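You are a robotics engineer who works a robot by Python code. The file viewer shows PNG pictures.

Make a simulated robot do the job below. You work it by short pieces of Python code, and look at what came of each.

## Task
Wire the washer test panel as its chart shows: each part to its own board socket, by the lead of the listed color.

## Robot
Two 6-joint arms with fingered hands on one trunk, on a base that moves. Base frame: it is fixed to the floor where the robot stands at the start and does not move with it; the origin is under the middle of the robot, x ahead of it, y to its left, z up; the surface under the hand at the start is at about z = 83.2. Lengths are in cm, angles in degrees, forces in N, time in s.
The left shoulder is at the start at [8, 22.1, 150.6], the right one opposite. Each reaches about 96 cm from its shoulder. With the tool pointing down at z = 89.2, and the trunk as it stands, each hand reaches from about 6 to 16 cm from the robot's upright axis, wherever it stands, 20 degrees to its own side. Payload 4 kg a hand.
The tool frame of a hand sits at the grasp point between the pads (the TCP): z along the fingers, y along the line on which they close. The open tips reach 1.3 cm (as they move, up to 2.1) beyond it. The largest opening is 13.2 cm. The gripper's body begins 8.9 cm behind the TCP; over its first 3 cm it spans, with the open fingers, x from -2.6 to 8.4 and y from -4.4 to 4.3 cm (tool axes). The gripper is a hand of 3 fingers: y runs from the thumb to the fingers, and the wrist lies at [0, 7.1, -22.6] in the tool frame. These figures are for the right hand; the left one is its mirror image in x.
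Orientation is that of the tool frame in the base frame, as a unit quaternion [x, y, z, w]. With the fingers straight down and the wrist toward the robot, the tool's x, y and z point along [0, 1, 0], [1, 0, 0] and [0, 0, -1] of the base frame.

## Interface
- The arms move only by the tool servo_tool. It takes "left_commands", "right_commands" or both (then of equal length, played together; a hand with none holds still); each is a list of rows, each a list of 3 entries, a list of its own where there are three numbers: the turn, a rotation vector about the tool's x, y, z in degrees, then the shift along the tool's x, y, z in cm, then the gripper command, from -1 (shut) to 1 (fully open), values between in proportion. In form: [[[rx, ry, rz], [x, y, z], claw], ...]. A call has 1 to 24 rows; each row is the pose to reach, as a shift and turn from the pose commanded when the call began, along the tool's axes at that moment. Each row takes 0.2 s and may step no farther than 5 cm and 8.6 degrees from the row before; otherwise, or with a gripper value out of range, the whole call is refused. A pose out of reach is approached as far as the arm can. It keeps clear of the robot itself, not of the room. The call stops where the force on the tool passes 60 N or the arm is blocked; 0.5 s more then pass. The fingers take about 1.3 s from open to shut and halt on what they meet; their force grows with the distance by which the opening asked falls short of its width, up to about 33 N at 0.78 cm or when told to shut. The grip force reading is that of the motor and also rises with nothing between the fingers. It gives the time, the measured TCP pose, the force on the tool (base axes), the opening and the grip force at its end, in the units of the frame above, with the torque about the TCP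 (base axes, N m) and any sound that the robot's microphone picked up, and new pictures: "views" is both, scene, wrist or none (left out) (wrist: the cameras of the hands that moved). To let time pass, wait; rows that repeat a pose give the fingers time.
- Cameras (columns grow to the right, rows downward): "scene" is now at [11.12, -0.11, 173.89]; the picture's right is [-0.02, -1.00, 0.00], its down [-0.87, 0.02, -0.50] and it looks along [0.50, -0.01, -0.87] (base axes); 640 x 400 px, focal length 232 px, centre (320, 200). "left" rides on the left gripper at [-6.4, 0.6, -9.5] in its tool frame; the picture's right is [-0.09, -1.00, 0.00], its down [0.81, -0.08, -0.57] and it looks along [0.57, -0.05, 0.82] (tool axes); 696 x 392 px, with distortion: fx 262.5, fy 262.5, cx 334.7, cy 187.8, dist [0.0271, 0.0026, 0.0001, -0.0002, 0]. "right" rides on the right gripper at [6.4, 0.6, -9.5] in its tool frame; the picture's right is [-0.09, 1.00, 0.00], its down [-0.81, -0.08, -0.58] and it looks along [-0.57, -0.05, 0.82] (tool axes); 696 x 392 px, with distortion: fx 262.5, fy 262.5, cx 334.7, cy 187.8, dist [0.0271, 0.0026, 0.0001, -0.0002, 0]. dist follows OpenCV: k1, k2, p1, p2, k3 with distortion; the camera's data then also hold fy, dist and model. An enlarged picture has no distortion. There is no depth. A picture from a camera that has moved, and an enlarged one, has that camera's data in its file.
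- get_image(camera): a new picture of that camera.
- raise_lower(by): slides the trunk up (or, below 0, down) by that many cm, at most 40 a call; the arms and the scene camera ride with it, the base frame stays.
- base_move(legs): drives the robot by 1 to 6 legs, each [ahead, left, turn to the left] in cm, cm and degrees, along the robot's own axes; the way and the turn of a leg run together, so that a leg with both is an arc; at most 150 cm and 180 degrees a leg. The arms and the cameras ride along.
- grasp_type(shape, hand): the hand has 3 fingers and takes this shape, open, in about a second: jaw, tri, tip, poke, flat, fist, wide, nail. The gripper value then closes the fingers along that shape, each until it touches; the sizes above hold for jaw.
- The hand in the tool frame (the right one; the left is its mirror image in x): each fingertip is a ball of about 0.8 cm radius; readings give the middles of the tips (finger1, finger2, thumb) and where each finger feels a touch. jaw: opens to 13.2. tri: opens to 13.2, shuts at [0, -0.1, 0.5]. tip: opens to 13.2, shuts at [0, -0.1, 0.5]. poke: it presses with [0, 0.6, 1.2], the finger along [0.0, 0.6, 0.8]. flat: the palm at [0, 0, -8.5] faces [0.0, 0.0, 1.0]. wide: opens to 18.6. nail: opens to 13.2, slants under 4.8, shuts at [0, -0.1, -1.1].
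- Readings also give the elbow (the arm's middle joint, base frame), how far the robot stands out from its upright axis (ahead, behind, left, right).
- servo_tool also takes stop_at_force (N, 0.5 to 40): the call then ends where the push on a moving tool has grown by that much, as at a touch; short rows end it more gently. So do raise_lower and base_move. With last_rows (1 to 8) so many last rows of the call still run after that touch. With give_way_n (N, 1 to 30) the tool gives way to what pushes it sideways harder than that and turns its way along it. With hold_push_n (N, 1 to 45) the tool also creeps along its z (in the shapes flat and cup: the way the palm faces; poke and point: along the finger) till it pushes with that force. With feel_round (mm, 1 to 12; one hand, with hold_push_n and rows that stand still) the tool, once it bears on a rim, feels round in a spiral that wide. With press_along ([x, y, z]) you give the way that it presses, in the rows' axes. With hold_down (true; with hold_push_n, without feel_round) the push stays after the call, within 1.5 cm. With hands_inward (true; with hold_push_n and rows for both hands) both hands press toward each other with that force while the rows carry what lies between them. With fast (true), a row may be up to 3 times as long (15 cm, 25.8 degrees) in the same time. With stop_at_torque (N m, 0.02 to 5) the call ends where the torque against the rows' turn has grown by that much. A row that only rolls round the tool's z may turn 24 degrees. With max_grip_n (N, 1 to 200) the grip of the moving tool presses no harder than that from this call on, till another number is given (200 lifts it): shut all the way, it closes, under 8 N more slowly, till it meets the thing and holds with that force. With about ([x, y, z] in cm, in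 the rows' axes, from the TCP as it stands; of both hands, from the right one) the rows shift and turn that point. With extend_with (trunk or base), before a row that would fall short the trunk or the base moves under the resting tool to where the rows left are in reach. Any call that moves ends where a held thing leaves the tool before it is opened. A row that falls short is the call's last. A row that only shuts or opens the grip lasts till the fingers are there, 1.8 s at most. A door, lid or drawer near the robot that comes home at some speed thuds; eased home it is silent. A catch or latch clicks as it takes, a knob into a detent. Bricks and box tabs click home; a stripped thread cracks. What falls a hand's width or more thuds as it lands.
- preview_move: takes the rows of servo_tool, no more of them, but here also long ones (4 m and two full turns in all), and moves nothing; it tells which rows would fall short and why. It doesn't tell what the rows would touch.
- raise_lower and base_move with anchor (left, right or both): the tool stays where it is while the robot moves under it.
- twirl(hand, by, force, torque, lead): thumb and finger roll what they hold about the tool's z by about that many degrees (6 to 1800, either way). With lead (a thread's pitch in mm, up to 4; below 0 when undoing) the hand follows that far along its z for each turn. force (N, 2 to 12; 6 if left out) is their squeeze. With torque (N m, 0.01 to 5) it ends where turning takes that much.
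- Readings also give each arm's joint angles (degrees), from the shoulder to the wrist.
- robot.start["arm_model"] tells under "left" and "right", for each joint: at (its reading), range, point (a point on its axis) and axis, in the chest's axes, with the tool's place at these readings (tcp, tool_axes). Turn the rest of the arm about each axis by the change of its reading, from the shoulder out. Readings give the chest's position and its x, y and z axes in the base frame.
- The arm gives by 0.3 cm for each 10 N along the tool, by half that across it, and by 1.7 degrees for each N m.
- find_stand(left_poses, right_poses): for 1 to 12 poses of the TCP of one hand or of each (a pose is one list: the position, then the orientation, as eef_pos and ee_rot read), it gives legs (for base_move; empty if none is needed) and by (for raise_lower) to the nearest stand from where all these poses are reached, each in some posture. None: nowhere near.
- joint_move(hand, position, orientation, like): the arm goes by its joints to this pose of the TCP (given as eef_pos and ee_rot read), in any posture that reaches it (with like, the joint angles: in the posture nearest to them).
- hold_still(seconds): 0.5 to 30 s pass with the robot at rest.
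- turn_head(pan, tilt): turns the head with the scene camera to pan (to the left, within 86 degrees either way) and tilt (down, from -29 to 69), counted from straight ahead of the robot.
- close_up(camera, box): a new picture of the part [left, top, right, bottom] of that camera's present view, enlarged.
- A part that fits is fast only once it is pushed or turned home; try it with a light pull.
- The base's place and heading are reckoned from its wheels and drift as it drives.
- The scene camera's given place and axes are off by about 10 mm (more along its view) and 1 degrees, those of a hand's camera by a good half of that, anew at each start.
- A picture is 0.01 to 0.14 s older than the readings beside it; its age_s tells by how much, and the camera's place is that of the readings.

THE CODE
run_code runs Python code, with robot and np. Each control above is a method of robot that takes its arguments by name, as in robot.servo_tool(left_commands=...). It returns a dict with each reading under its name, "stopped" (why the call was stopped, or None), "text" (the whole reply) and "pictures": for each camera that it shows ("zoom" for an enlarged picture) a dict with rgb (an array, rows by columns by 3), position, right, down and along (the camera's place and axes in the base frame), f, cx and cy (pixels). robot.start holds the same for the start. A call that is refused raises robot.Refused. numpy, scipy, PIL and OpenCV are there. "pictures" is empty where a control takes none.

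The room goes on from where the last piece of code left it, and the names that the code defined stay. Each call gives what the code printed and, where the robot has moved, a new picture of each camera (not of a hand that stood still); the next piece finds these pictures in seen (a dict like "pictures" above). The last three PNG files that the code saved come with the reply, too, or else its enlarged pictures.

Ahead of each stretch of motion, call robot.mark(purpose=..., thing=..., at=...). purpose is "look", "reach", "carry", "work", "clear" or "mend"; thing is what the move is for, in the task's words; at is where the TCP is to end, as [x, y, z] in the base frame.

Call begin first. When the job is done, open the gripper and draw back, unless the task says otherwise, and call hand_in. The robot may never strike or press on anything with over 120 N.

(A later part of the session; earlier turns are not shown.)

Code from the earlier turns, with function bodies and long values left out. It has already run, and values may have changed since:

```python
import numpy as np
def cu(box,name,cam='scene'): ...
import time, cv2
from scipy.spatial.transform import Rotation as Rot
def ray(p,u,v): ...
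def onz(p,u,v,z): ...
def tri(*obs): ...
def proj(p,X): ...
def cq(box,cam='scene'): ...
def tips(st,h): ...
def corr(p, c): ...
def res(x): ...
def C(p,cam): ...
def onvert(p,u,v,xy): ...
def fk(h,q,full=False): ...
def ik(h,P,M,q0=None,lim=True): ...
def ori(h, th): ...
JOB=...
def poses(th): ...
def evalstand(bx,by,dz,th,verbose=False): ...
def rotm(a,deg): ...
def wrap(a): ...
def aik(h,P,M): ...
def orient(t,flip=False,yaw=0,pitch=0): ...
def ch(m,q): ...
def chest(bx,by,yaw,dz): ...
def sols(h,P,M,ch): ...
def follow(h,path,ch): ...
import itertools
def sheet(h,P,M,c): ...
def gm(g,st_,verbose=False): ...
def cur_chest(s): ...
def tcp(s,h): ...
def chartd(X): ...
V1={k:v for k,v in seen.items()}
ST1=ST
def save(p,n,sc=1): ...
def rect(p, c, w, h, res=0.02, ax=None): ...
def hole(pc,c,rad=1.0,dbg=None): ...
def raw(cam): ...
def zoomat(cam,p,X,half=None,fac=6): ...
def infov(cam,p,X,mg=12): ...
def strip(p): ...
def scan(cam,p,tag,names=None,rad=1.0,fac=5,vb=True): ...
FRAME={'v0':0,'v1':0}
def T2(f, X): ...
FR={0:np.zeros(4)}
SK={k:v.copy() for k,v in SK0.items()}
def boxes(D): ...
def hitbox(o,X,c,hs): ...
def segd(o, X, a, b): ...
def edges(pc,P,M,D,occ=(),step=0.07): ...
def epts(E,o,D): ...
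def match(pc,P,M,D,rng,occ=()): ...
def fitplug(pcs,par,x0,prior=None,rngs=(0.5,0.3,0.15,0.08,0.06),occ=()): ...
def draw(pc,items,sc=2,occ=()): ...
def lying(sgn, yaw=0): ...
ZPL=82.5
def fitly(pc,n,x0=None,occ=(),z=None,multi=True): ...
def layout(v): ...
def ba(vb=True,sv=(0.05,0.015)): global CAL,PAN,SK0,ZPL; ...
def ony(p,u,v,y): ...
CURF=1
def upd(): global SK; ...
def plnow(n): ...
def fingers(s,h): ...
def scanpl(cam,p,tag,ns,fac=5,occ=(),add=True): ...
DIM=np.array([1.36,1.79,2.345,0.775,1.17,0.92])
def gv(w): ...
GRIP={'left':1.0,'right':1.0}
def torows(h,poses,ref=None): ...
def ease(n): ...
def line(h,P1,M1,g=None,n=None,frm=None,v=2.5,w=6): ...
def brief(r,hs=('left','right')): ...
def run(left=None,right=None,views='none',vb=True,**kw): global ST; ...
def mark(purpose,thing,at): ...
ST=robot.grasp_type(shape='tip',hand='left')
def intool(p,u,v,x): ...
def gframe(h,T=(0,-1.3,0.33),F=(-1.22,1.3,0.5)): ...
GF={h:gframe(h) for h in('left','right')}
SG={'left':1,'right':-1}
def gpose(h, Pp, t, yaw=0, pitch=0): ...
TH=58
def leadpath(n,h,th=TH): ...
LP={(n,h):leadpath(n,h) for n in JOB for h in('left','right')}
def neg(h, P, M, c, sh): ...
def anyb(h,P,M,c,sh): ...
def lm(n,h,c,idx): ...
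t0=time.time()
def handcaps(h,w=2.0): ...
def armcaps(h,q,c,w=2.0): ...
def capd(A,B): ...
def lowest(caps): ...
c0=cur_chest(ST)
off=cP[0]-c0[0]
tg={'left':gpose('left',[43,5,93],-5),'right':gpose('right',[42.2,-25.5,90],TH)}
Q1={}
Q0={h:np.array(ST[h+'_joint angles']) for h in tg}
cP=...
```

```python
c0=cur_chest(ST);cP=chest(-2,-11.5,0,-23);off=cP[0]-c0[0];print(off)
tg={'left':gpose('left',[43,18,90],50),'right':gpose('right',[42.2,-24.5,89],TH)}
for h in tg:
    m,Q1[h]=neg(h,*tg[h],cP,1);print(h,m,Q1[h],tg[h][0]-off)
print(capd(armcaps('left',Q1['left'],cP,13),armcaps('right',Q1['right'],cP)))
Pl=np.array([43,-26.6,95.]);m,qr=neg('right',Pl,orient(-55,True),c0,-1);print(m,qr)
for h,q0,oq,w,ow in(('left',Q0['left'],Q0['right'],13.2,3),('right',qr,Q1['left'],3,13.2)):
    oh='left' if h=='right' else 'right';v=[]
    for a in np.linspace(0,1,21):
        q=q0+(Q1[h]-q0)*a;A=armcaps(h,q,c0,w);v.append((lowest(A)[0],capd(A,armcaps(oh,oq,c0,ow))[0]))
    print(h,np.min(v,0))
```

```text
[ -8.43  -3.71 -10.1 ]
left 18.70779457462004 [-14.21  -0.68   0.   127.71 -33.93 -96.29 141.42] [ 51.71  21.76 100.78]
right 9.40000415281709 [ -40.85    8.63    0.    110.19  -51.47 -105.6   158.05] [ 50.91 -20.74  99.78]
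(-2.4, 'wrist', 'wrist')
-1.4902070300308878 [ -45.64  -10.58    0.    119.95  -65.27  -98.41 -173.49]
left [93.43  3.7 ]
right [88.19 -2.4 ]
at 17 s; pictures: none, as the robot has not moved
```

```python
tg['left']=gpose('left',[43,16,91],25);m,Q1['left']=neg('left',*tg['left'],cP,1);print(m,Q1['left'])
d=capd(armcaps('left',Q1['left'],cP,13),armcaps('right',Q1['right'],cP));print(d)
Pl=np.array([44.5,-24,93.5]);m2,qr=neg('right',Pl,orient(-55,True),c0,-1);print(m2,qr)
ok=d[0]>3 and m>3 and m2>1
for h,q0,oq,w,ow in(('left',Q0['left'],Q0['right'],13.2,3),('right',qr,Q1['left'],3,13.2)):
    oh='left' if h=='right' else 'right';v=[]
    for a in np.linspace(0,1,21):
        q=q0+(Q1[h]-q0)*a;A=armcaps(h,q,c0,w);v.append((lowest(A)[0],capd(A,armcaps(oh,oq,c0,ow))[0]))
    print(h,np.min(v,0));ok=ok and np.min(v,0)[0]>86 and np.min(v,0)[1]>2
def jm(h,P,M,q):
    global ST
    ST=robot.joint_move(hand=h,position=[float(a) for a in P],orientation=[float(a) for a in Rot.from_matrix(M).as_quat()],like=[float(a) for a in q]);brief(ST,[h])
if ok:
    mark('reach','white lead',tg['left'][0]-off);jm('left',tg['left'][0]-off,tg['left'][1],Q1['left'])
    mark('reach','white lead',tg['right'][0]-off)
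    run(right=line('right',Pl,orient(-55,True),n=3))
    jm('right',tg['right'][0]-off,tg['right'][1],Q1['right'])
```

```text
8.776714823501393 [  -2.09    4.08    0.    134.38   -6.57 -106.22  146.49]
(6.9, 'wrist', 'wrist')
1.1801139239860277 [ -46.92   -6.59    0.    113.61  -65.28  -98.53 -170.82]
left [93.79  3.1 ]
right [87.02  6.9 ]
t 24.4 stopped None
  left [ 51.6   19.94 101.68] F [-0.6, -0.3, -0.6] T [0.01, 0.0, -0.03] w 13.2 gf 0.1 q [-2.0, 3.7, 0.0, 135.4, -6.5, -106.6, 146.2]
t 25.6 stopped None
  right [ 44.49 -24.17  93.58] F [-0.4, -0.4, 0.1] T [-0.04, 0.0, 0.02] w 2.61 gf 0.0 q [-47.7, -7.1, 0.0, 114.7, -65.3, -99.1, -170.9]
  > right joints allow a turn about the tool's z of: [50.0, 0.0]
  err right [-0.01 -0.17  0.08] [0.17 0.12 0.4 ]
t 32.3 stopped None
  right [ 50.93 -20.66  99.81] F [1.0, 0.4, 0.3] T [0.01, -0.02, 0.0] w 2.61 gf 0.0 q [-41.6, 8.5, 0.0, 111.0, -52.0, -106.3, 158.0]
at 32 s; pictures: scene, right, left
```

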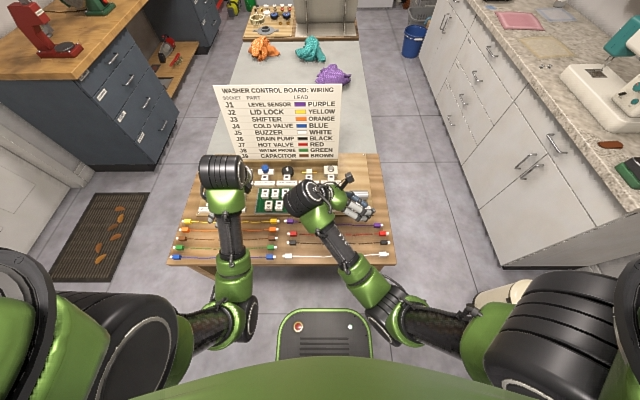

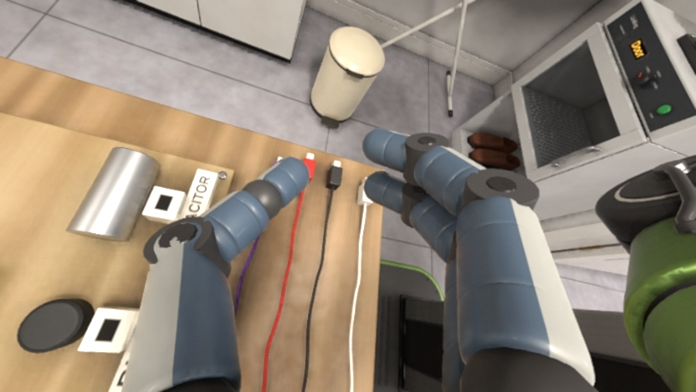

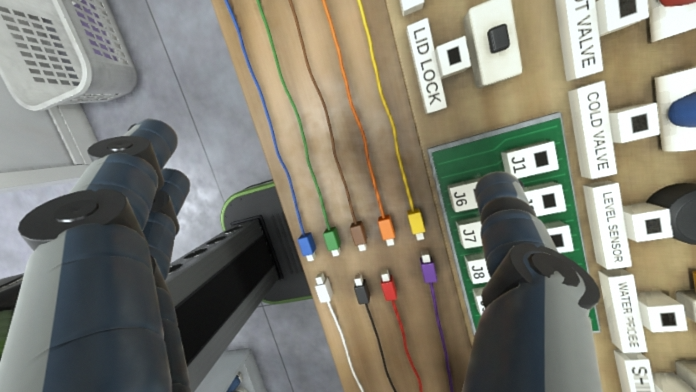

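```python
FRAME['v3']=1;V=dict(seen)
for cam in('scene','left','right'): scan(cam,V[cam],'v3',vb=False)
o1=scanpl('left',V['left'],'v3',['yellowR','brownR','blueR','purpleL','blackL','whiteL'])
o2=scanpl('right',V['right'],'v3',['blackR'])
dv,s=ba();upd()
for k,v in dv.items(): print(k,v)
mark('reach','white lead',tg['right'][0])
r=robot.base_move(legs=[[float(off[0]),float(off[1]),0]]);print(r['stopped'])
ST=robot.raise_lower(by=float(off[2]));brief(ST);print(ST['chest position'],ST['chest axes'])
```

```text
left yellowR [54.89 10.85 -0.71] [ 0.01 -0.17 -1.71] (189, 0.72, 0.0103)
left brownR [48.03 10.85  0.12] [-0.04 -0.17 -0.01] (187, 0.94, 0.0037)
left blueR [41.2  10.87  0.03] [-0.06 -0.15 -0.84] (196, 0.91, 0.0054)
left purpleL [54.81  4.75 -3.83] [-0.01 -0.18 -1.21] (192, 0.83, 0.0126)
left blackL [46.33  3.24  0.26] [-0.04 -0.16 -0.3 ] (181, 0.87, 0.004)
left whiteL [41.47  4.29  1.01] [-0.06 -0.16 -0.16] (176, 0.85, 0.0051)
right blackR [ 46.39 -28.94  -0.3 ] [-0.02  0.01 -0.33] (157, 0.94, 0.0021)
cost 49.8 n 123
[[ 0.57 -1.21 -0.65 -0.67 -0.2  -1.19  0.06  0.04  0.04  0.06  0.1   0.04]
 [ 0.12 -0.32  0.01  0.04  0.05 -0.16  0.05  0.05  0.05  0.03  0.03  0.04]
 [ 0.07  0.38  0.18 -0.19  0.33 -1.03  0.08  0.07  0.05  0.04  0.05  0.04]]
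panel [66.58  7.21 85.58 -0.02  6.91 -5.1 ] zplug 83.06 sd [0.02 0.02 0.03 0.04 0.01 0.01 0.04] {1: array([ 0.11, -0.03, -0.03,  0.  ])}
outl []
('v0', 'left') [ 0.    0.01 -0.01 -0.   -0.   -0.01]
('v0', 'right') [-0.01 -0.01 -0.03 -0.   -0.   -0.  ]
('v0', 'scene') [-0.02 -0.02  0.   -0.    0.   -0.  ]
('v1', 'left') [ 0.04 -0.03  0.05 -0.01 -0.01 -0.01]
('v1', 'right') [ 0.03 -0.01  0.08 -0.02 -0.    0.02]
('v1', 'scene') [-0.02 -0.01 -0.02 -0.    0.   -0.  ]
('v2', 'left') [-0.1   0.04  0.04  0.01  0.04 -0.01]
('v2', 'right') [-0.02  0.02 -0.02  0.01  0.   -0.01]
('v2', 'scene') [ 0.01  0.01  0.01  0.   -0.    0.  ]
('v3', 'left') [ 0.04 -0.03 -0.09  0.   -0.03  0.04]
('v3', 'right') [-0.    0.   -0.02  0.01  0.   -0.  ]
('v3', 'scene') [ 0.01  0.01  0.    0.   -0.    0.  ]
None
t 36.0 stopped None
  left [43.69 16.37 91.5 ] F [0.1, -0.4, 0.6] T [0.03, 0.0, 0.02] w 13.2 gf 0.1 q [-2.1, 4.0, 0.0, 135.4, -6.5, -106.7, 146.2]
  right [ 42.75 -24.44  89.74] F [-0.5, -0.7, 0.1] T [0.01, 0.03, 0.01] w 2.62 gf 0.0 q [-41.4, 8.5, 0.0, 111.1, -51.8, -106.2, 157.8]
[-0.93, -11.47, 127.56] [[1.0, -0.0009, -0.002], [0.0009, 1.0, -0.0005], [0.002, 0.0005, 1.0]]
at 36 s; pictures: scene, right, left, 165_zoom.png, 166_zoom.png, 167_zoom.png
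```

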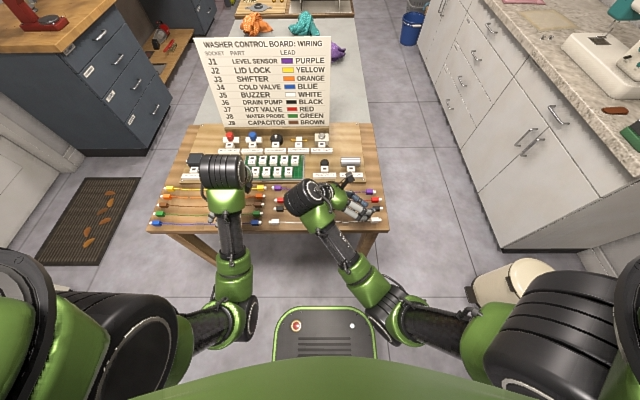

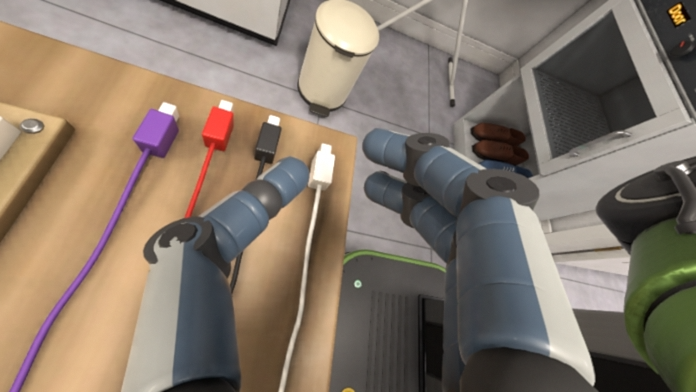

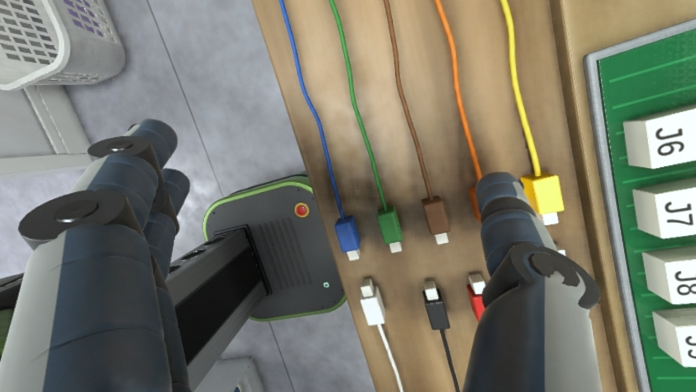

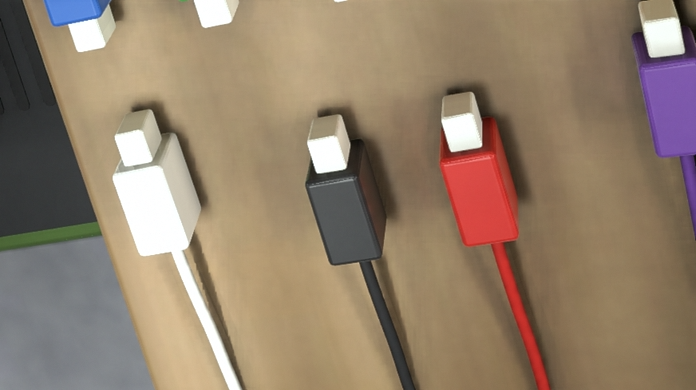

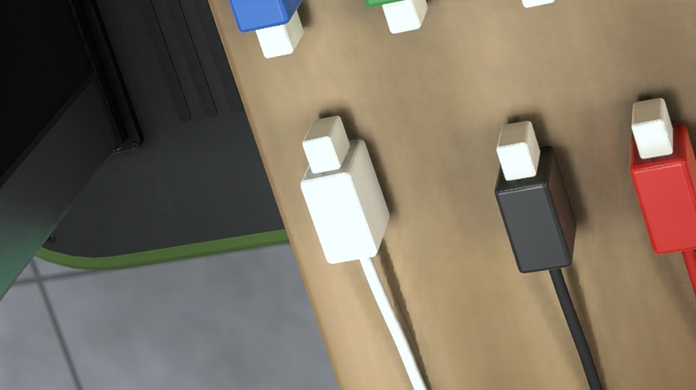

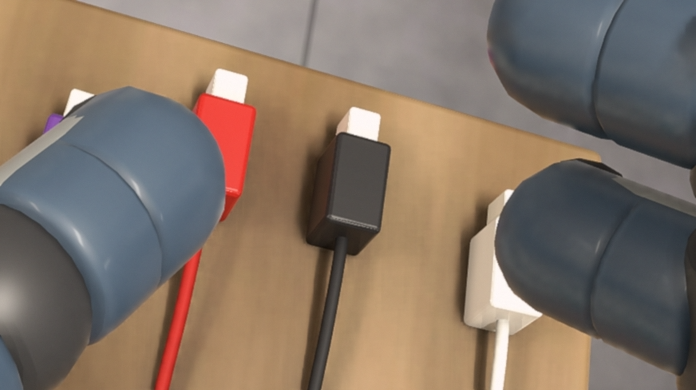

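```python
def newframe(tag,names=None,cams=('scene',),V=None):
    global CURF
    k=max(FR)+1;FR[k]=FR[CURF].copy();CURF=k;FRAME[tag]=k;upd()
    for cam in cams: scan(cam,(V or seen)[cam],tag,names,vb=False)
newframe('v4');V=dict(seen)
o2=scanpl('right',V['right'],'v4',['purpleR','redR','blackR','whiteR'],occ=fingers(ST,'right'))
o1=scanpl('left',V['left'],'v4',['brownR','blueR','blackL','whiteL'])
dv,s=ba();upd()
for k,v in dv.items():
    if k[0]=='v4': print(k,v)
def caps2occ(s,h,w=None):
    P,M=tcp(s,h);w=s[h+'_gripper_width'] if w is None else w;out=[]
    tp={'t':s[h+'_fingertips'][2]}
    a,b=s[h+'_fingertips'][:2];sg=1 if h=='right' else -1
    tp['u'],tp['l']=(a,b) if a[0]*sg>0 else (b,a)
    for A,B,r,n in handcaps(h,w):
        if n[1:]=='1': A=np.array(tp[n[0]])
        if n[1:] in('1','2','3'): out.append((P+M@A,P+M@B,r+0.1))
    return out
def findplug(h,n,x0=None,p=None,fac=4,name='a.png'):
    p=raw(h) if p is None else p
    x0=plnow(n) if x0 is None else np.array(x0,float);z=zoomat(h,p,np.r_[x0[:2],ZPL],fac=fac);pc=C(z,h);occ=caps2occ(ST,h)
    x,q,it=fitly(pc,n,x0,occ=occ);print(n,x,'shift',x-x0,q);save(draw(pc,[it],1,occ),name);return x,q
xw,q=findplug('right','whiteR')
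def pickpose(h,x,back=0.6,up=0.12,th=None):
    ax=rotm([0,0,1],x[2])@np.array([0,SG[h],0.])
    return gpose(h,np.r_[x[:2],ZPL+up]-back*ax,TH if th is None else th,yaw=x[2])
P1,M1=pickpose('right',xw);print(P1,neg('right',P1,M1,cur_chest(ST),1))
if q[1]>0.7:
    mark('reach','white lead',P1)
    Pm=P1+[0,0.8,2.0]
    path=line('right',Pm,M1,gv(1.8),n=3)+line('right',P1,M1,gv(1.8),n=3,frm=(Pm,M1))
    r=run(right=path,stop_at_force=None) if False else run(right=path)
    print(r['right_fingertips'])
    xw2,q=findplug('right','whiteR',xw,fac=3,name='b.png')
```

```text
right purpleR [ 52.92 -27.26  -2.62] [-0.09  0.15 -1.21] (193, 0.93, 0.0055)
right redR [ 49.7  -28.81  -0.03] [-0.06  0.16 -1.  ] (183, 0.95, 0.0021)
right blackR [ 46.32 -28.81   0.02] [-0.06  0.16  0.03] (181, 0.84, 0.0053)
right whiteR [ 42.06 -27.76   0.93] [-0.02  0.16 -1.  ] (173, 0.99, 0.0037)
left brownR [48.02 10.88 -0.63] [-0.07 -0.12 -0.72] (189, 0.74, 0.0071)
left blueR [41.17 10.88 -0.03] [-0.11 -0.11 -0.86] (190, 0.98, 0.0042)
left blackL [46.27  3.26  0.01] [-0.11 -0.13 -0.51] (209, 0.74, 0.0052)
left whiteL [41.43  4.31  1.18] [-0.12 -0.12  0.05] (184, 0.96, 0.0064)
cost 64.5 n 148
[[ 0.59 -1.21 -0.65 -0.65 -0.14 -1.14  0.05  0.04  0.04  0.05  0.07  0.03]
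 [ 0.14 -0.32  0.01  0.05  0.02 -0.11  0.05  0.05  0.05  0.03  0.03  0.03]
 [-0.01  0.37  0.17 -0.17  0.27 -0.99  0.08  0.07  0.05  0.04  0.04  0.04]]
panel [66.59  7.21 85.53 -0.02  6.91 -5.1 ] zplug 83.01 sd [0.02 0.02 0.03 0.04 0.01 0.   0.04] {1: array([ 0.1 , -0.05, -0.04,  0.01]), 2: array([ 0.04, -0.03, -0.04, -0.  ])}
outl []
('v4', 'left') [ 0.12  0.01 -0.03  0.   -0.02  0.01]
('v4', 'right') [ 0.09  0.03  0.03  0.01 -0.02 -0.  ]
('v4', 'scene') [-0.02 -0.02 -0.03 -0.    0.   -0.  ]
whiteR [ 42.03 -27.83   0.98] shift [ 0.02  0.08 -0.94] (184, 0.92, 0.0051)
[ 42.31 -27.18  83.81] (np.float64(9.005476278251564), array([-38.41,   2.44,   0.  , 107.53, -49.07, -97.42, 162.99]))
t 37.9 stopped None
  right [ 42.49 -27.01  83.85] F [2.2, -0.7, 6.0] T [-0.03, -0.16, -0.01] w 1.68 gf 0.2 q [-39.0, 2.5, 0.0, 107.9, -49.5, -98.0, 163.1]
  > right_touch: [-, -, [-0.59, -1.75, 1.32]]
  > right joints allow a turn about the tool's z of: [10.0, -40.0]
  err right [0.18 0.17 0.04] [-0.28 -0.18 -0.02]
[[1.2, 1.66, 0.64], [-1.23, 1.72, 0.61], [0.02, -1.66, 0.41]]
whiteR [ 42.04 -27.95   1.14] shift [ 0.   -0.12  0.15] (149, 0.98, 0.0063)
at 38 s; pictures: scene, right, a.png, b.png
```

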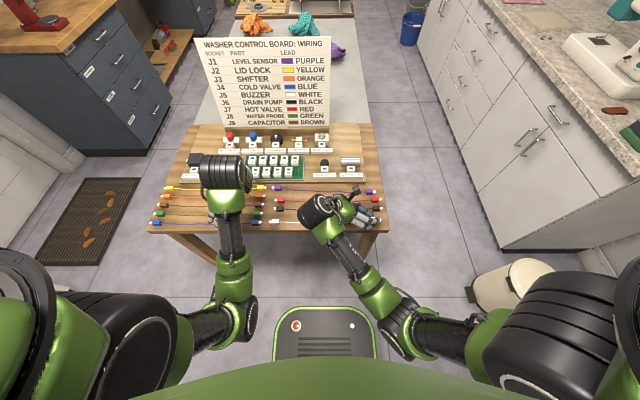

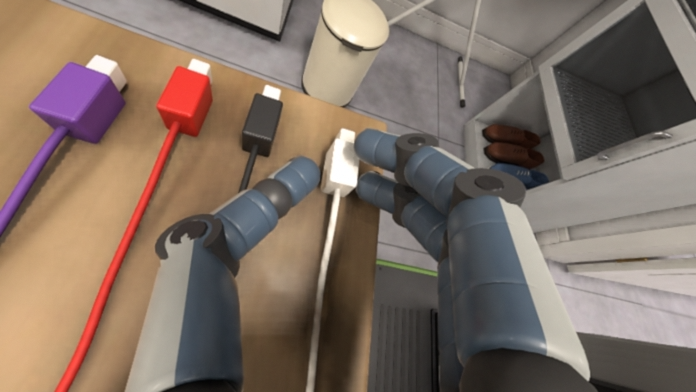

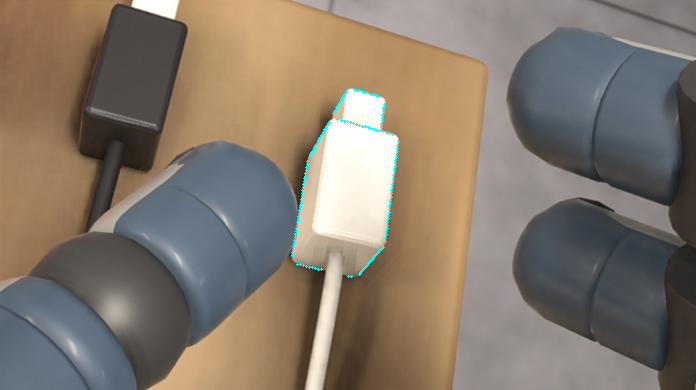

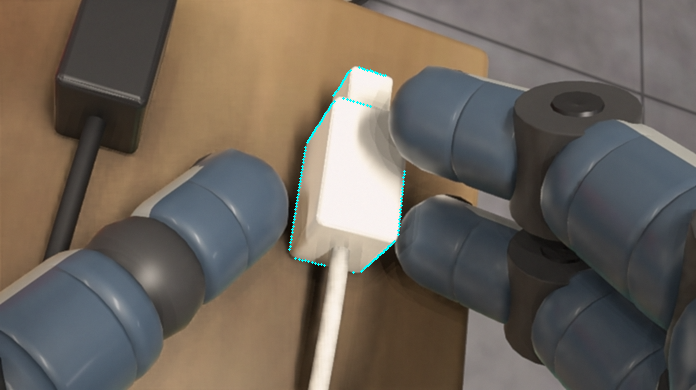

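```python
P1,M1=pickpose('right',xw2,up=0.2);P,M=tcp(ST,'right');print(P1-P)
mark('reach','white lead',P1)
r=run(right=[(P1,M1,gv(1.5)),(P1,M1,-1)],max_grip_n=20)
print(r['right_fingertips'])
def held(h,Pp,Mp,cams=None,name='a.png',fac=3,sp=(0.3,5),rngs=(0.4,0.25,0.12,0.07,0.05),vb=True,pcs=None):
    occ=caps2occ(ST,'left')+caps2occ(ST,'right')
    if pcs is None:
        pcs=[]
        for cam in (cams or [h]):
            p=raw(cam);pcs.append(C(zoomat(cam,p,Pp+Mp[:,2]*0.3,fac=fac if cam==h else 6),cam))
    par=lambda x:(Pp+Mp@x[:3],Mp@Rot.from_rotvec(np.radians(x[3:])).as_matrix(),DIM)
    x,q=fitplug(pcs,par,np.zeros(6),prior=lambda x:np.r_[x[:3]/sp[0],x[3:]/sp[1]],rngs=rngs,occ=occ)
    it=par(x)
    if name: save(np.concatenate([cv2.resize(draw(pc,[it],1,occ),(696,390)) for pc in pcs],1),name)
    if vb: print('held',h,x,q)
    return it[0],it[1],q
def tipsin(h,Pp,Mp):
    return (tips(ST,h)-Pp)@Mp
Pp,Mp,q=held('right',np.r_[xw2[:2],ZPL],lying(-1,xw2[2]))
print(Pp,np.degrees(Rot.from_matrix(Mp@lying(-1).T).as_rotvec()));print(tipsin('right',Pp,Mp))
```

```text
[-0.18 -0.29  0.04]
t 39.2 stopped None
  right [ 42.25 -27.39  83.89] F [-0.5, -0.7, 1.5] T [-0.03, 0.0, -0.02] w 0.6 gf 14.8 q [-38.6, 1.9, 0.0, 108.9, -48.8, -98.2, 162.6]
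  > right_touch: [[0.72, 0.38, 1.3], [-0.9, 0.7, 0.46], [-0.31, -0.45, 0.43]]
  > right joints allow a turn about the tool's z of: [10.0, -40.0]
  err right [-0.06 -0.09  0.  ] [ 0.14  0.5  -0.13]
[[1.24, 0.61, 0.43], [-1.21, 1.22, 0.51], [0.0, -1.12, 0.31]]
held right [-0.13  0.2   0.04  0.28  3.03 -1.12] (45, 0.96, 0.002)
[ 41.91 -27.99  83.2 ] [0.27 1.12 4.16]
[[ 0.25  1.64  0.51]
 [-1.26 -0.04 -0.62]
 [ 1.37  0.1  -0.46]]
at 39 s; pictures: scene, right, a.png
```

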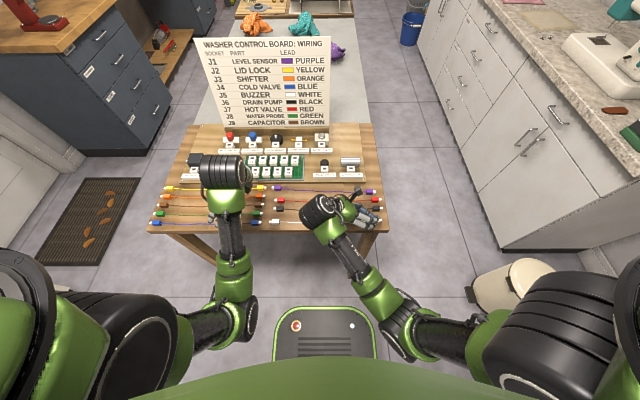

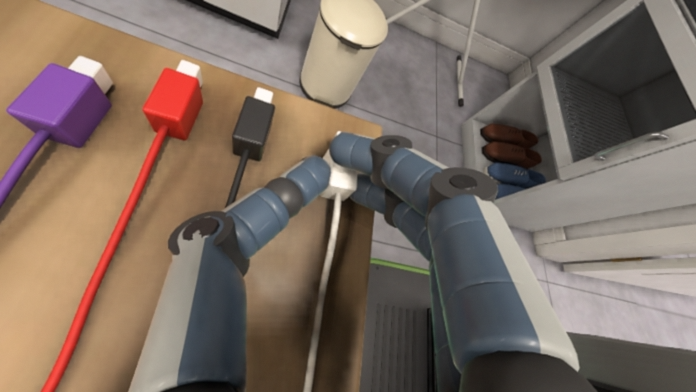

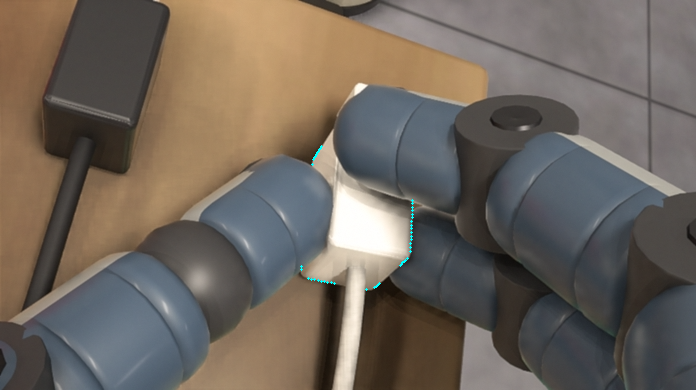

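```python
def sm(s): s=np.clip(s,0,1);return s*s*(3-2*s)
def mixe(s): s=np.clip(s,0,1);return 0.4*s+0.6*sm(s)
def gstate(h,s=None):
    # pinch centre and (t,yaw,pitch) of the current pose
    P,M=tcp(s or ST,h);c,G=GF[h];W=M@G@(orient(0,True)).T
    yaw,pitch,t=Rot.from_matrix(W).as_euler('ZYX',degrees=True)
    return np.r_[P+M@c,t*SG[h],yaw,pitch]
def gp(h,v): return gpose(h,v[:3],v[3],v[4],v[5])
from scipy.interpolate import PchipInterpolator
def gpath(h,keys,n,g=None):
    # keys: list of (fraction, state); smooth path from the present state
    ts=[0]+[k[0] for k in keys];vs=[gstate(h)]+[np.array(k[1],float) for k in keys]
    if ts[-1]<1: ts.append(1);vs.append(vs[-1])
    f=PchipInterpolator(ts,np.array(vs),axis=0);g=GRIP[h] if g is None else g
    return [(*gp(h,f(mixe((i+1)/n))),g(i/n) if callable(g) else g) for i in range(n)]
def check(left=None,right=None,c=None,vb=True):
    c=cur_chest(ST) if c is None else c;n=max(len(left or []),len(right or []));P={}
    for h,ps in(('left',left),('right',right)):
        ps=list(ps) if ps else [(*tcp(ST,h),GRIP[h])];P[h]=ps+[ps[-1]]*(n-len(ps))
    mm={h:(99,0) for h in P};dd=(99,);lo={h:(999,) for h in P};stp=[0,0]
    for i in range(n):
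        A={}
        for h in P:
            m,q=neg(h,*P[h][i][:2],c,1);mm[h]=min(mm[h],(round(float(m),1),i,None if q is None else q.round().tolist()),key=lambda a:a[0])
            pv=P[h][i-1] if i else tcp(ST,h)
            stp=[max(stp[0],np.linalg.norm(pv[0]-P[h][i][0])),max(stp[1],np.degrees(Rot.from_matrix(pv[1].T@P[h][i][1]).magnitude()))]
            if q is not None: A[h]=armcaps(h,q,c,max(1,(P[h][i][2]+1)*6.6));l=lowest(A[h]);lo[h]=min(lo[h],(round(float(l[0]),1),l[1],i))
        if len(A)==2: dd=min(dd,capd(A['left'],A['right'])+(i,))
    if vb: print('margins',mm,'\n arms',dd,'low',lo,'step',np.round(stp,1))
    return min(v[0] for v in mm.values()),dd[0],stp[0]<4.95 and stp[1]<8.5
print(gstate('right'),gstate('left'))
Pt,Mt=tcp(ST,'right');INH={'right':(Mt.T@(Pp-Pt),Mt.T@Mp)}
g0=gstate('right')
pr_=gpath('right',[(0.25,g0+[0,0.8,1.8,-8,0,0]),(0.9,[44.5,-24.5,87.5,-12,0,0])],14)
pl_=gpath('left',[(0.4,[42.5,13,90.5,32,0,0]),(1,[41.5,2.4,87.5,58,1,0])],14,gv(2.6))
print(check(pl_,pr_))
pv=robot.preview_move(left_commands=torows('left',pl_),right_commands=torows('right',pr_));print(pv['text'])
```

```text
[ 41.96 -27.44  83.21  57.85   1.01   0.5 ] [43.21 15.96 90.96 24.99 -0.28  0.02]
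margins {'left': (8.9, 0, [-2.0, 4.0, 0.0, 134.0, -7.0, -106.0, 146.0]), 'right': (1.5, 11, [-2.0, 2.0, 0.0, 129.0, 25.0, -93.0, 170.0])} 
 arms (5.3, 'wrist', 'hand', 13) low {'left': (86.2, 'fore', 13), 'right': (82.7, 'l1', 0)} step [ 1.7 12.2]
(1.5, 5.3, np.False_)
every row is in reach
left fingertips at the last pose, as now bent (base frame): [[35.6, 4.7, 91.7], [34.6, 3.5, 89.9], [48.6, 1.6, 85.1]]
right fingertips at the last pose, as now bent (base frame): [[44.7, -26.3, 87.1], [42.9, -24.5, 87.4], [45.5, -24.6, 87.4]]
at 39 s; pictures: scene
```

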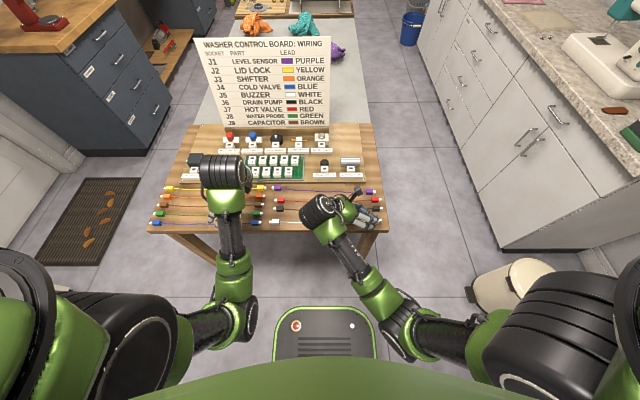

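```python
def gpath(h,keys,n,g=None,start=None):
    ts=[0]+[k[0] for k in keys];vs=[gstate(h) if start is None else np.array(start,float)]+[np.array(k[1],float) for k in keys]
    if ts[-1]<1: ts.append(1);vs.append(vs[-1])
    ts=np.array(ts,float);vs=np.array(vs);g=GRIP[h] if g is None else g
    s=np.linspace(0,1,201);f=PchipInterpolator(ts,vs,axis=0)(s);li=np.stack([np.interp(s,ts,vs[:,k]) for k in range(6)],1)
    f=0.5*f+0.5*li;u=np.arange(1,n+1)/n;u=0.7*u+0.3*sm(u)
    return [(*gp(h,[np.interp(a,s,f[:,k]) for k in range(6)]),g((i+1)/n) if callable(g) else g) for i,a in enumerate(u)]
for yw in(-6,6):
    pr_=gpath('right',[(0.18,g0+[0,0.8,1.8,-8,0,0]),(0.95,[44.5,-24.5,87.5,-12,yw,0])],15)
    pl_=gpath('left',[(0.4,[42.5,13,90.5,32,0,0]),(1,[41.5,2.4,87.5,58,1,0])],15,gv(2.6))
    c_=check(pl_,pr_)
    if c_[0]>3 and c_[1]>3 and c_[2]: break
else: raise SystemExit
mark('carry','white lead',pr_[-1][0])
r=run(left=pl_,right=pr_);print(r['right_fingertips'])
def predheld(h):
    P,M=tcp(ST,h);return P+M@INH[h][0],M@INH[h][1]
def caps2occ(s,h,w=None):
    P,M=tcp(s,h);w=s[h+'_gripper_width'] if w is None else w;out=[]
    tp={'t':s[h+'_fingertips'][2]}
    a,b=s[h+'_fingertips'][:2];sg=1 if h=='right' else -1
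    tp['u'],tp['l']=(a,b) if a[0]*sg>0 else (b,a)
    for A,B,r,n in handcaps(h,w):
        if n[1:]=='1': A=np.array(tp[n[0]]);r=0.74
        if n[1:] in('1','2','3'): out.append((P+M@A,P+M@B,r+0.1))
    return out
Pp,Mp,q=held('right',*predheld('right'),cams=['right','left'])
print(tipsin('right',Pp,Mp))
save(cq([250,130,430,242]),'b.png',2)
```

```text
margins {'left': (9.0, 0, [-3.0, 4.0, 0.0, 134.0, -8.0, -106.0, 146.0]), 'right': (-3.4, 13, [-3.0, 1.0, 0.0, 130.0, 20.0, -91.0, 175.0])} 
 arms (5.2, 'wrist', 'hand', 14) low {'left': (86.2, 'fore', 14), 'right': (82.9, 'l1', 0)} step [1.4 7.3]
margins {'left': (9.0, 0, [-3.0, 4.0, 0.0, 134.0, -8.0, -106.0, 146.0]), 'right': (6.3, 13, [-1.0, 3.0, 0.0, 127.0, 29.0, -95.0, 166.0])} 
 arms (5.5, 'wrist', 'hand', 14) low {'left': (86.2, 'fore', 14), 'right': (82.9, 'l1', 0)} step [1.4 7.3]
t 43.8 stopped None
  left [41.91  2.65 88.14] F [0.1, 0.8, -0.6] T [-0.04, 0.01, 0.0] w 2.41 gf 0.1 q [-40.7, 5.8, 0.0, 111.5, -51.6, -104.8, 159.9]
  right [ 44.67 -25.18  87.65] F [0.8, -0.3, -0.2] T [0.0, -0.01, -0.02] w 0.44 gf 11.8 q [-0.4, 2.0, 0.0, 128.7, 29.3, -95.6, 165.5]
  > right_touch: [-, [-0.95, 0.77, 0.54], [-0.21, -0.48, 0.44]]
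  > left joints allow a turn about the tool's z of: [30.0, -10.0]
  > right joints allow a turn about the tool's z of: [0.0, -50.0]
  err left [ 0.13  0.29 -0.04] [ 0.26 -0.31 -0.15]
  err right [-0.18 -0.09 -0.13] [ 0.23 -0.08  0.2 ]
[[1.2, 0.07, 0.2], [-1.19, 1.32, 0.48], [0.03, -0.97, 0.27]]
held right [ 0.07  0.06 -0.01  4.08 -1.36  3.3 ] (52, 0.94, 0.003)
[[ 0.78  1.43  0.11]
 [-1.43  0.01 -0.58]
 [ 1.18  0.04 -0.49]]
at 44 s; pictures: scene, right, left, a.png, b.png
```

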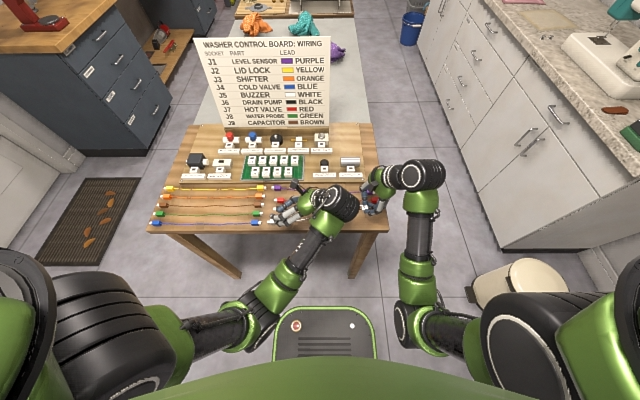

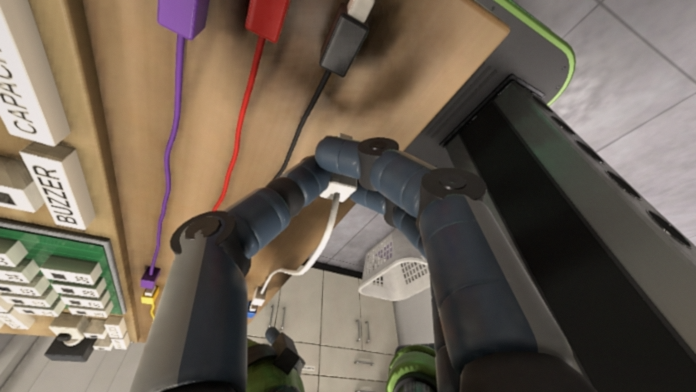

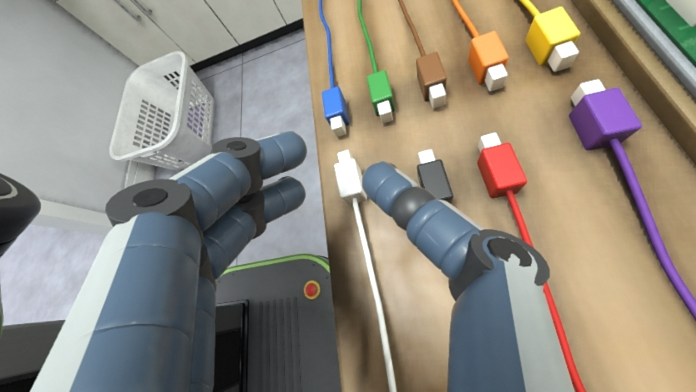

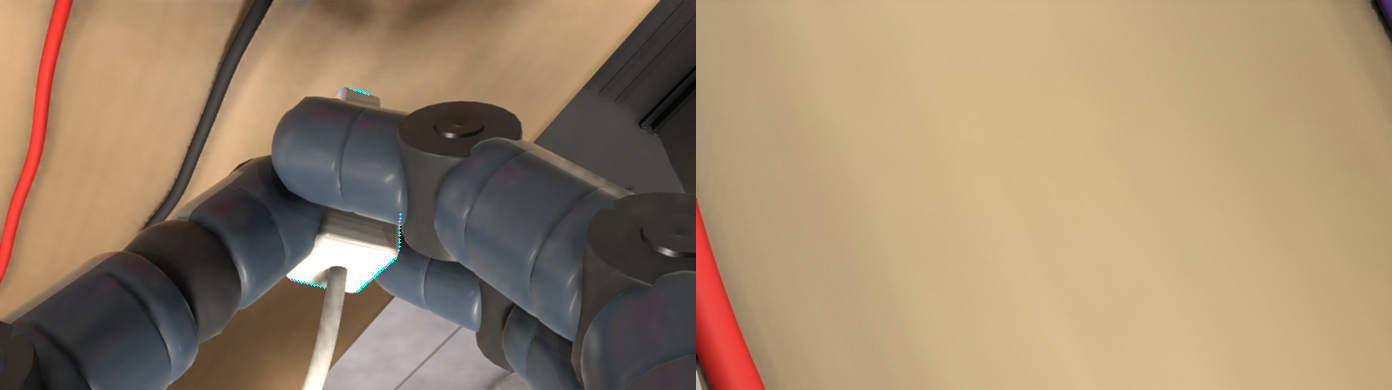

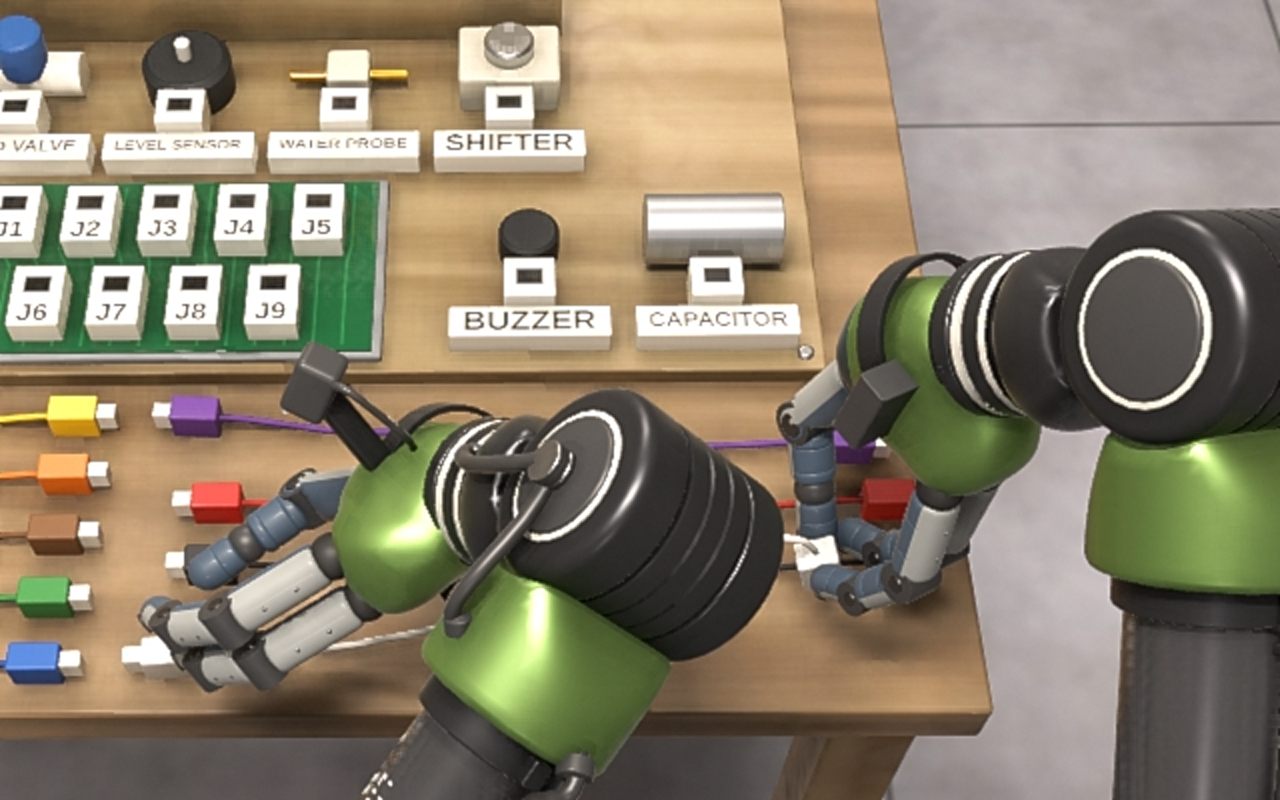

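```python
Pt,Mt=tcp(ST,'right');INH['right']=(Mt.T@(Pp-Pt),Mt.T@Mp)
xl,q=findplug('left','whiteL')
P1,M1=pickpose('left',xl,up=0.33)
if q[1]>0.7:
    mark('reach','white lead',P1)
    Pm=P1+[0,-0.6,1.6]
    path=line('left',Pm,M1,gv(1.8),n=2)+line('left',P1,M1,gv(1.8),n=3,frm=(Pm,M1))
    if check(left=path)[1]>2:
        r=run(left=path)
        print(r['left_fingertips'])
        xl2,q=findplug('left','whiteL',xl,fac=3,name='b.png')
        print(tipsin('left',np.r_[xl2[:2],ZPL],lying(1,xl2[2])))
```

```text
whiteL [41.53  4.77  2.85] shift [0.04 0.33 1.74] (154, 0.92, 0.0043)
margins {'left': (7.1, 4, [-38.0, 4.0, 0.0, 107.0, -50.0, -100.0, 165.0]), 'right': (6.7, 0, [-0.0, 2.0, 0.0, 128.0, 29.0, -95.0, 165.0])} 
 arms (5.7, 'wrist', 'hand', 0) low {'left': (82.4, 't1', 4), 'right': (86.0, 'u1', 0)} step [1.3 1. ]
t 45.6 stopped None
  left [41.75  3.91 84.08] F [0.7, 0.2, 0.2] T [-0.02, 0.03, 0.01] w 1.71 gf 0.0 q [-38.5, 3.4, 0.0, 107.5, -49.7, -101.0, 164.9]
  > right_touch: [-, [-0.91, 0.69, 0.55], [-0.33, -0.67, 0.4]]
  > left joints allow a turn about the tool's z of: [40.0, 0.0]
  err left [-0.09 -0.22  0.06] [-0.14  0.29 -0.01]
[[-1.22, 1.72, 0.56], [1.22, 1.73, 0.51], [-0.05, -1.67, 0.34]]
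whiteL [41.5   4.86  2.58] shift [-0.02  0.09 -0.28] (154, 0.94, 0.0074)
[[-0.87 -2.37  0.44]
 [-1.91 -0.57 -0.84]
 [ 1.71 -0.28 -0.94]]
at 46 s; pictures: scene, left, a.png, b.png
```

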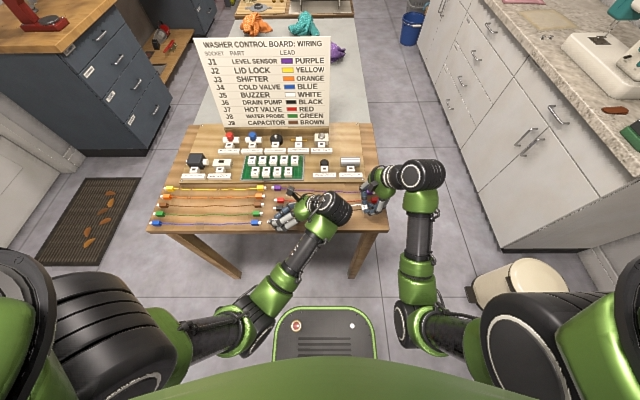

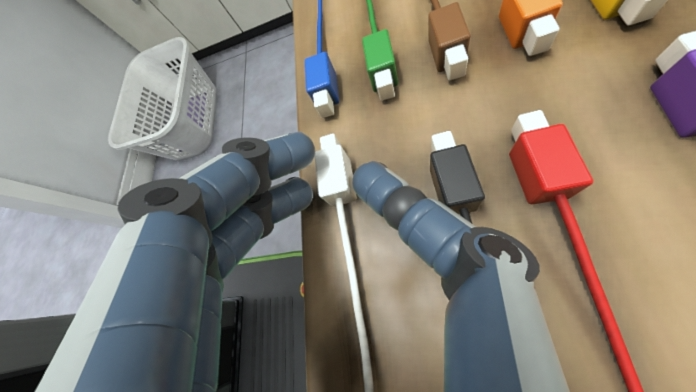

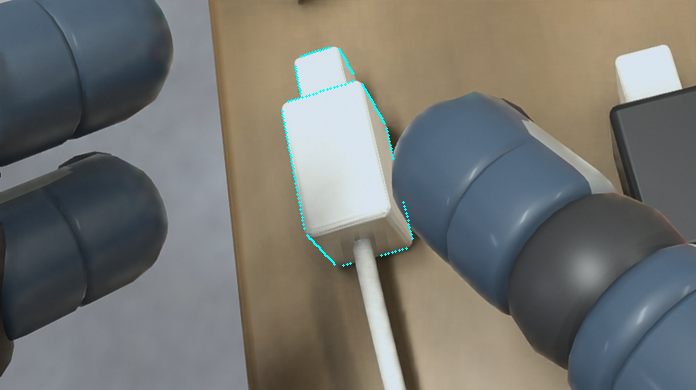

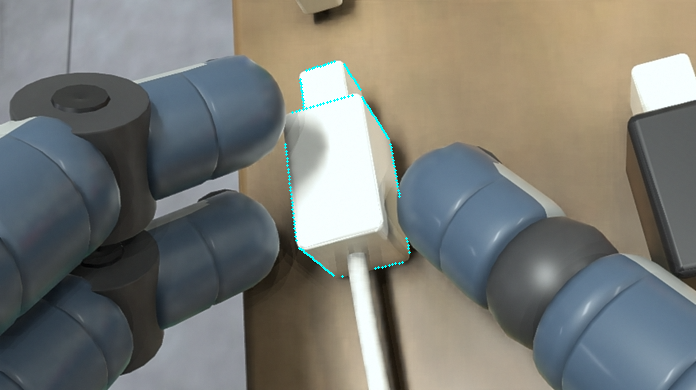

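```python
g=robot.get_image(camera='left');print(g.keys());print(g['text'][:400])
```

```text
dict_keys(['stopped', 'text', 'taken', 'pictures'])
taken
at 46 s; pictures: none, as the robot has not moved
```

```python
def camM(p):
    M=np.stack([p['right'],p['down'],p['along']],1).astype(float);U,_,Vt=np.linalg.svd(M);return U@Vt
MOUNT={}
for h in SG:
    v=[]
    for s_,p in((robot.start,robot.start['pictures'][h]),(ST1,V1[h])):
        P,M=tcp(s_,h);v.append((M.T@(p['position']-P),M.T@camM(p)));print(h,v[-1][0],v[-1][1].T.ravel().round(3).tolist())
    MOUNT[h]=(np.mean([a[0] for a in v],0),Rot.from_matrix([a[1] for a in v]).mean().as_matrix())
def refresh(hs=('left','right'),vb=False):
    global ST
    ST=dict(ST);out={}
    for h in hs:
        p=raw(h);M=camM(p)@MOUNT[h][1].T;P=p['position']-M@MOUNT[h][0];P0,M0=tcp(ST,h)
        if vb: print(h,'settled',P-P0,np.degrees(Rot.from_matrix(M@M0.T).as_rotvec()))
        ST[h+'_eef_pos']=P.tolist();ST[h+'_ee_rot']=Rot.from_matrix(M).as_quat().tolist();out[h]=p
    return out
refresh(vb=True)
P1,M1=pickpose('left',xl2,up=0.2);P,M=tcp(ST,'left');print(P1-P)
mark('reach','white lead',P1)
r=run(left=[(P1,M1,gv(1.5)),(P1,M1,gv(0.2))],max_grip_n=25)
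print(r['left_fingertips']);refresh(vb=True)
Pp,Mp,q=held('left',np.r_[xl2[:2],ZPL],lying(1,xl2[2]))
print(Pp,np.degrees(Rot.from_matrix(Mp@lying(1).T).as_rotvec()));print(tipsin('left',Pp,Mp))
Pt,Mt=tcp(ST,'left');INH['left']=(Mt.T@(Pp-Pt),Mt.T@Mp)
```

```text
left [-6.25  0.58 -9.35] [-0.093, -0.996, -0.002, 0.814, -0.075, -0.575, 0.573, -0.055, 0.818]
left [-6.41  0.52 -9.47] [-0.092, -0.996, 0.001, 0.813, -0.075, -0.577, 0.575, -0.052, 0.817]
right [ 6.37  0.59 -9.46] [-0.093, 0.996, -0.001, -0.814, -0.077, -0.575, -0.573, -0.052, 0.818]
right [ 6.5   0.67 -9.45] [-0.092, 0.996, 0.002, -0.814, -0.074, -0.577, -0.574, -0.055, 0.817]
left settled [0.   0.12 0.08] [-0.18  0.09  0.1 ]
right settled [ 0.03 -0.03  0.14] [-0.25 -0.1  -0.09]
[ 0.06  0.19 -0.27]
t 46.9 stopped None
  left [41.94  4.18 83.8 ] F [0.2, 1.4, 4.5] T [0.09, 0.05, -0.02] w 0.77 gf 23.9 q [-38.4, 3.2, 0.0, 107.1, -50.4, -100.3, 165.3]
  > left_touch: [[-0.7, 0.33, 1.32], [0.94, 0.67, 0.5], [0.3, -0.59, 0.29]]
  > right_touch: [-, [-0.93, 0.71, 0.43], [-0.29, -0.64, 0.37]]
  > left joints allow a turn about the tool's z of: [40.0, 0.0]
  err left [ 0.12 -0.04 -0.09] [ 0.27 -0.15  0.43]
[[-1.2, 0.55, 0.33], [1.16, 1.18, 0.49], [-0.03, -1.16, 0.25]]
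left settled [-0.17 -0.02  0.12] [ 0.14  0.03 -0.17]
right settled [ 0.03 -0.04  0.14] [-0.25 -0.11 -0.08]
held left [ 0.03 -0.51 -0.22 -2.67  0.    0.3 ] (63, 0.89, 0.0054)
[41.54  4.64 83.51] [-2.68  0.24  2.57]
[[ 0.19 -1.38  0.42]
 [-1.38  0.3  -0.43]
 [ 1.26  0.16 -0.45]]
at 47 s; pictures: scene, left, a.png
```

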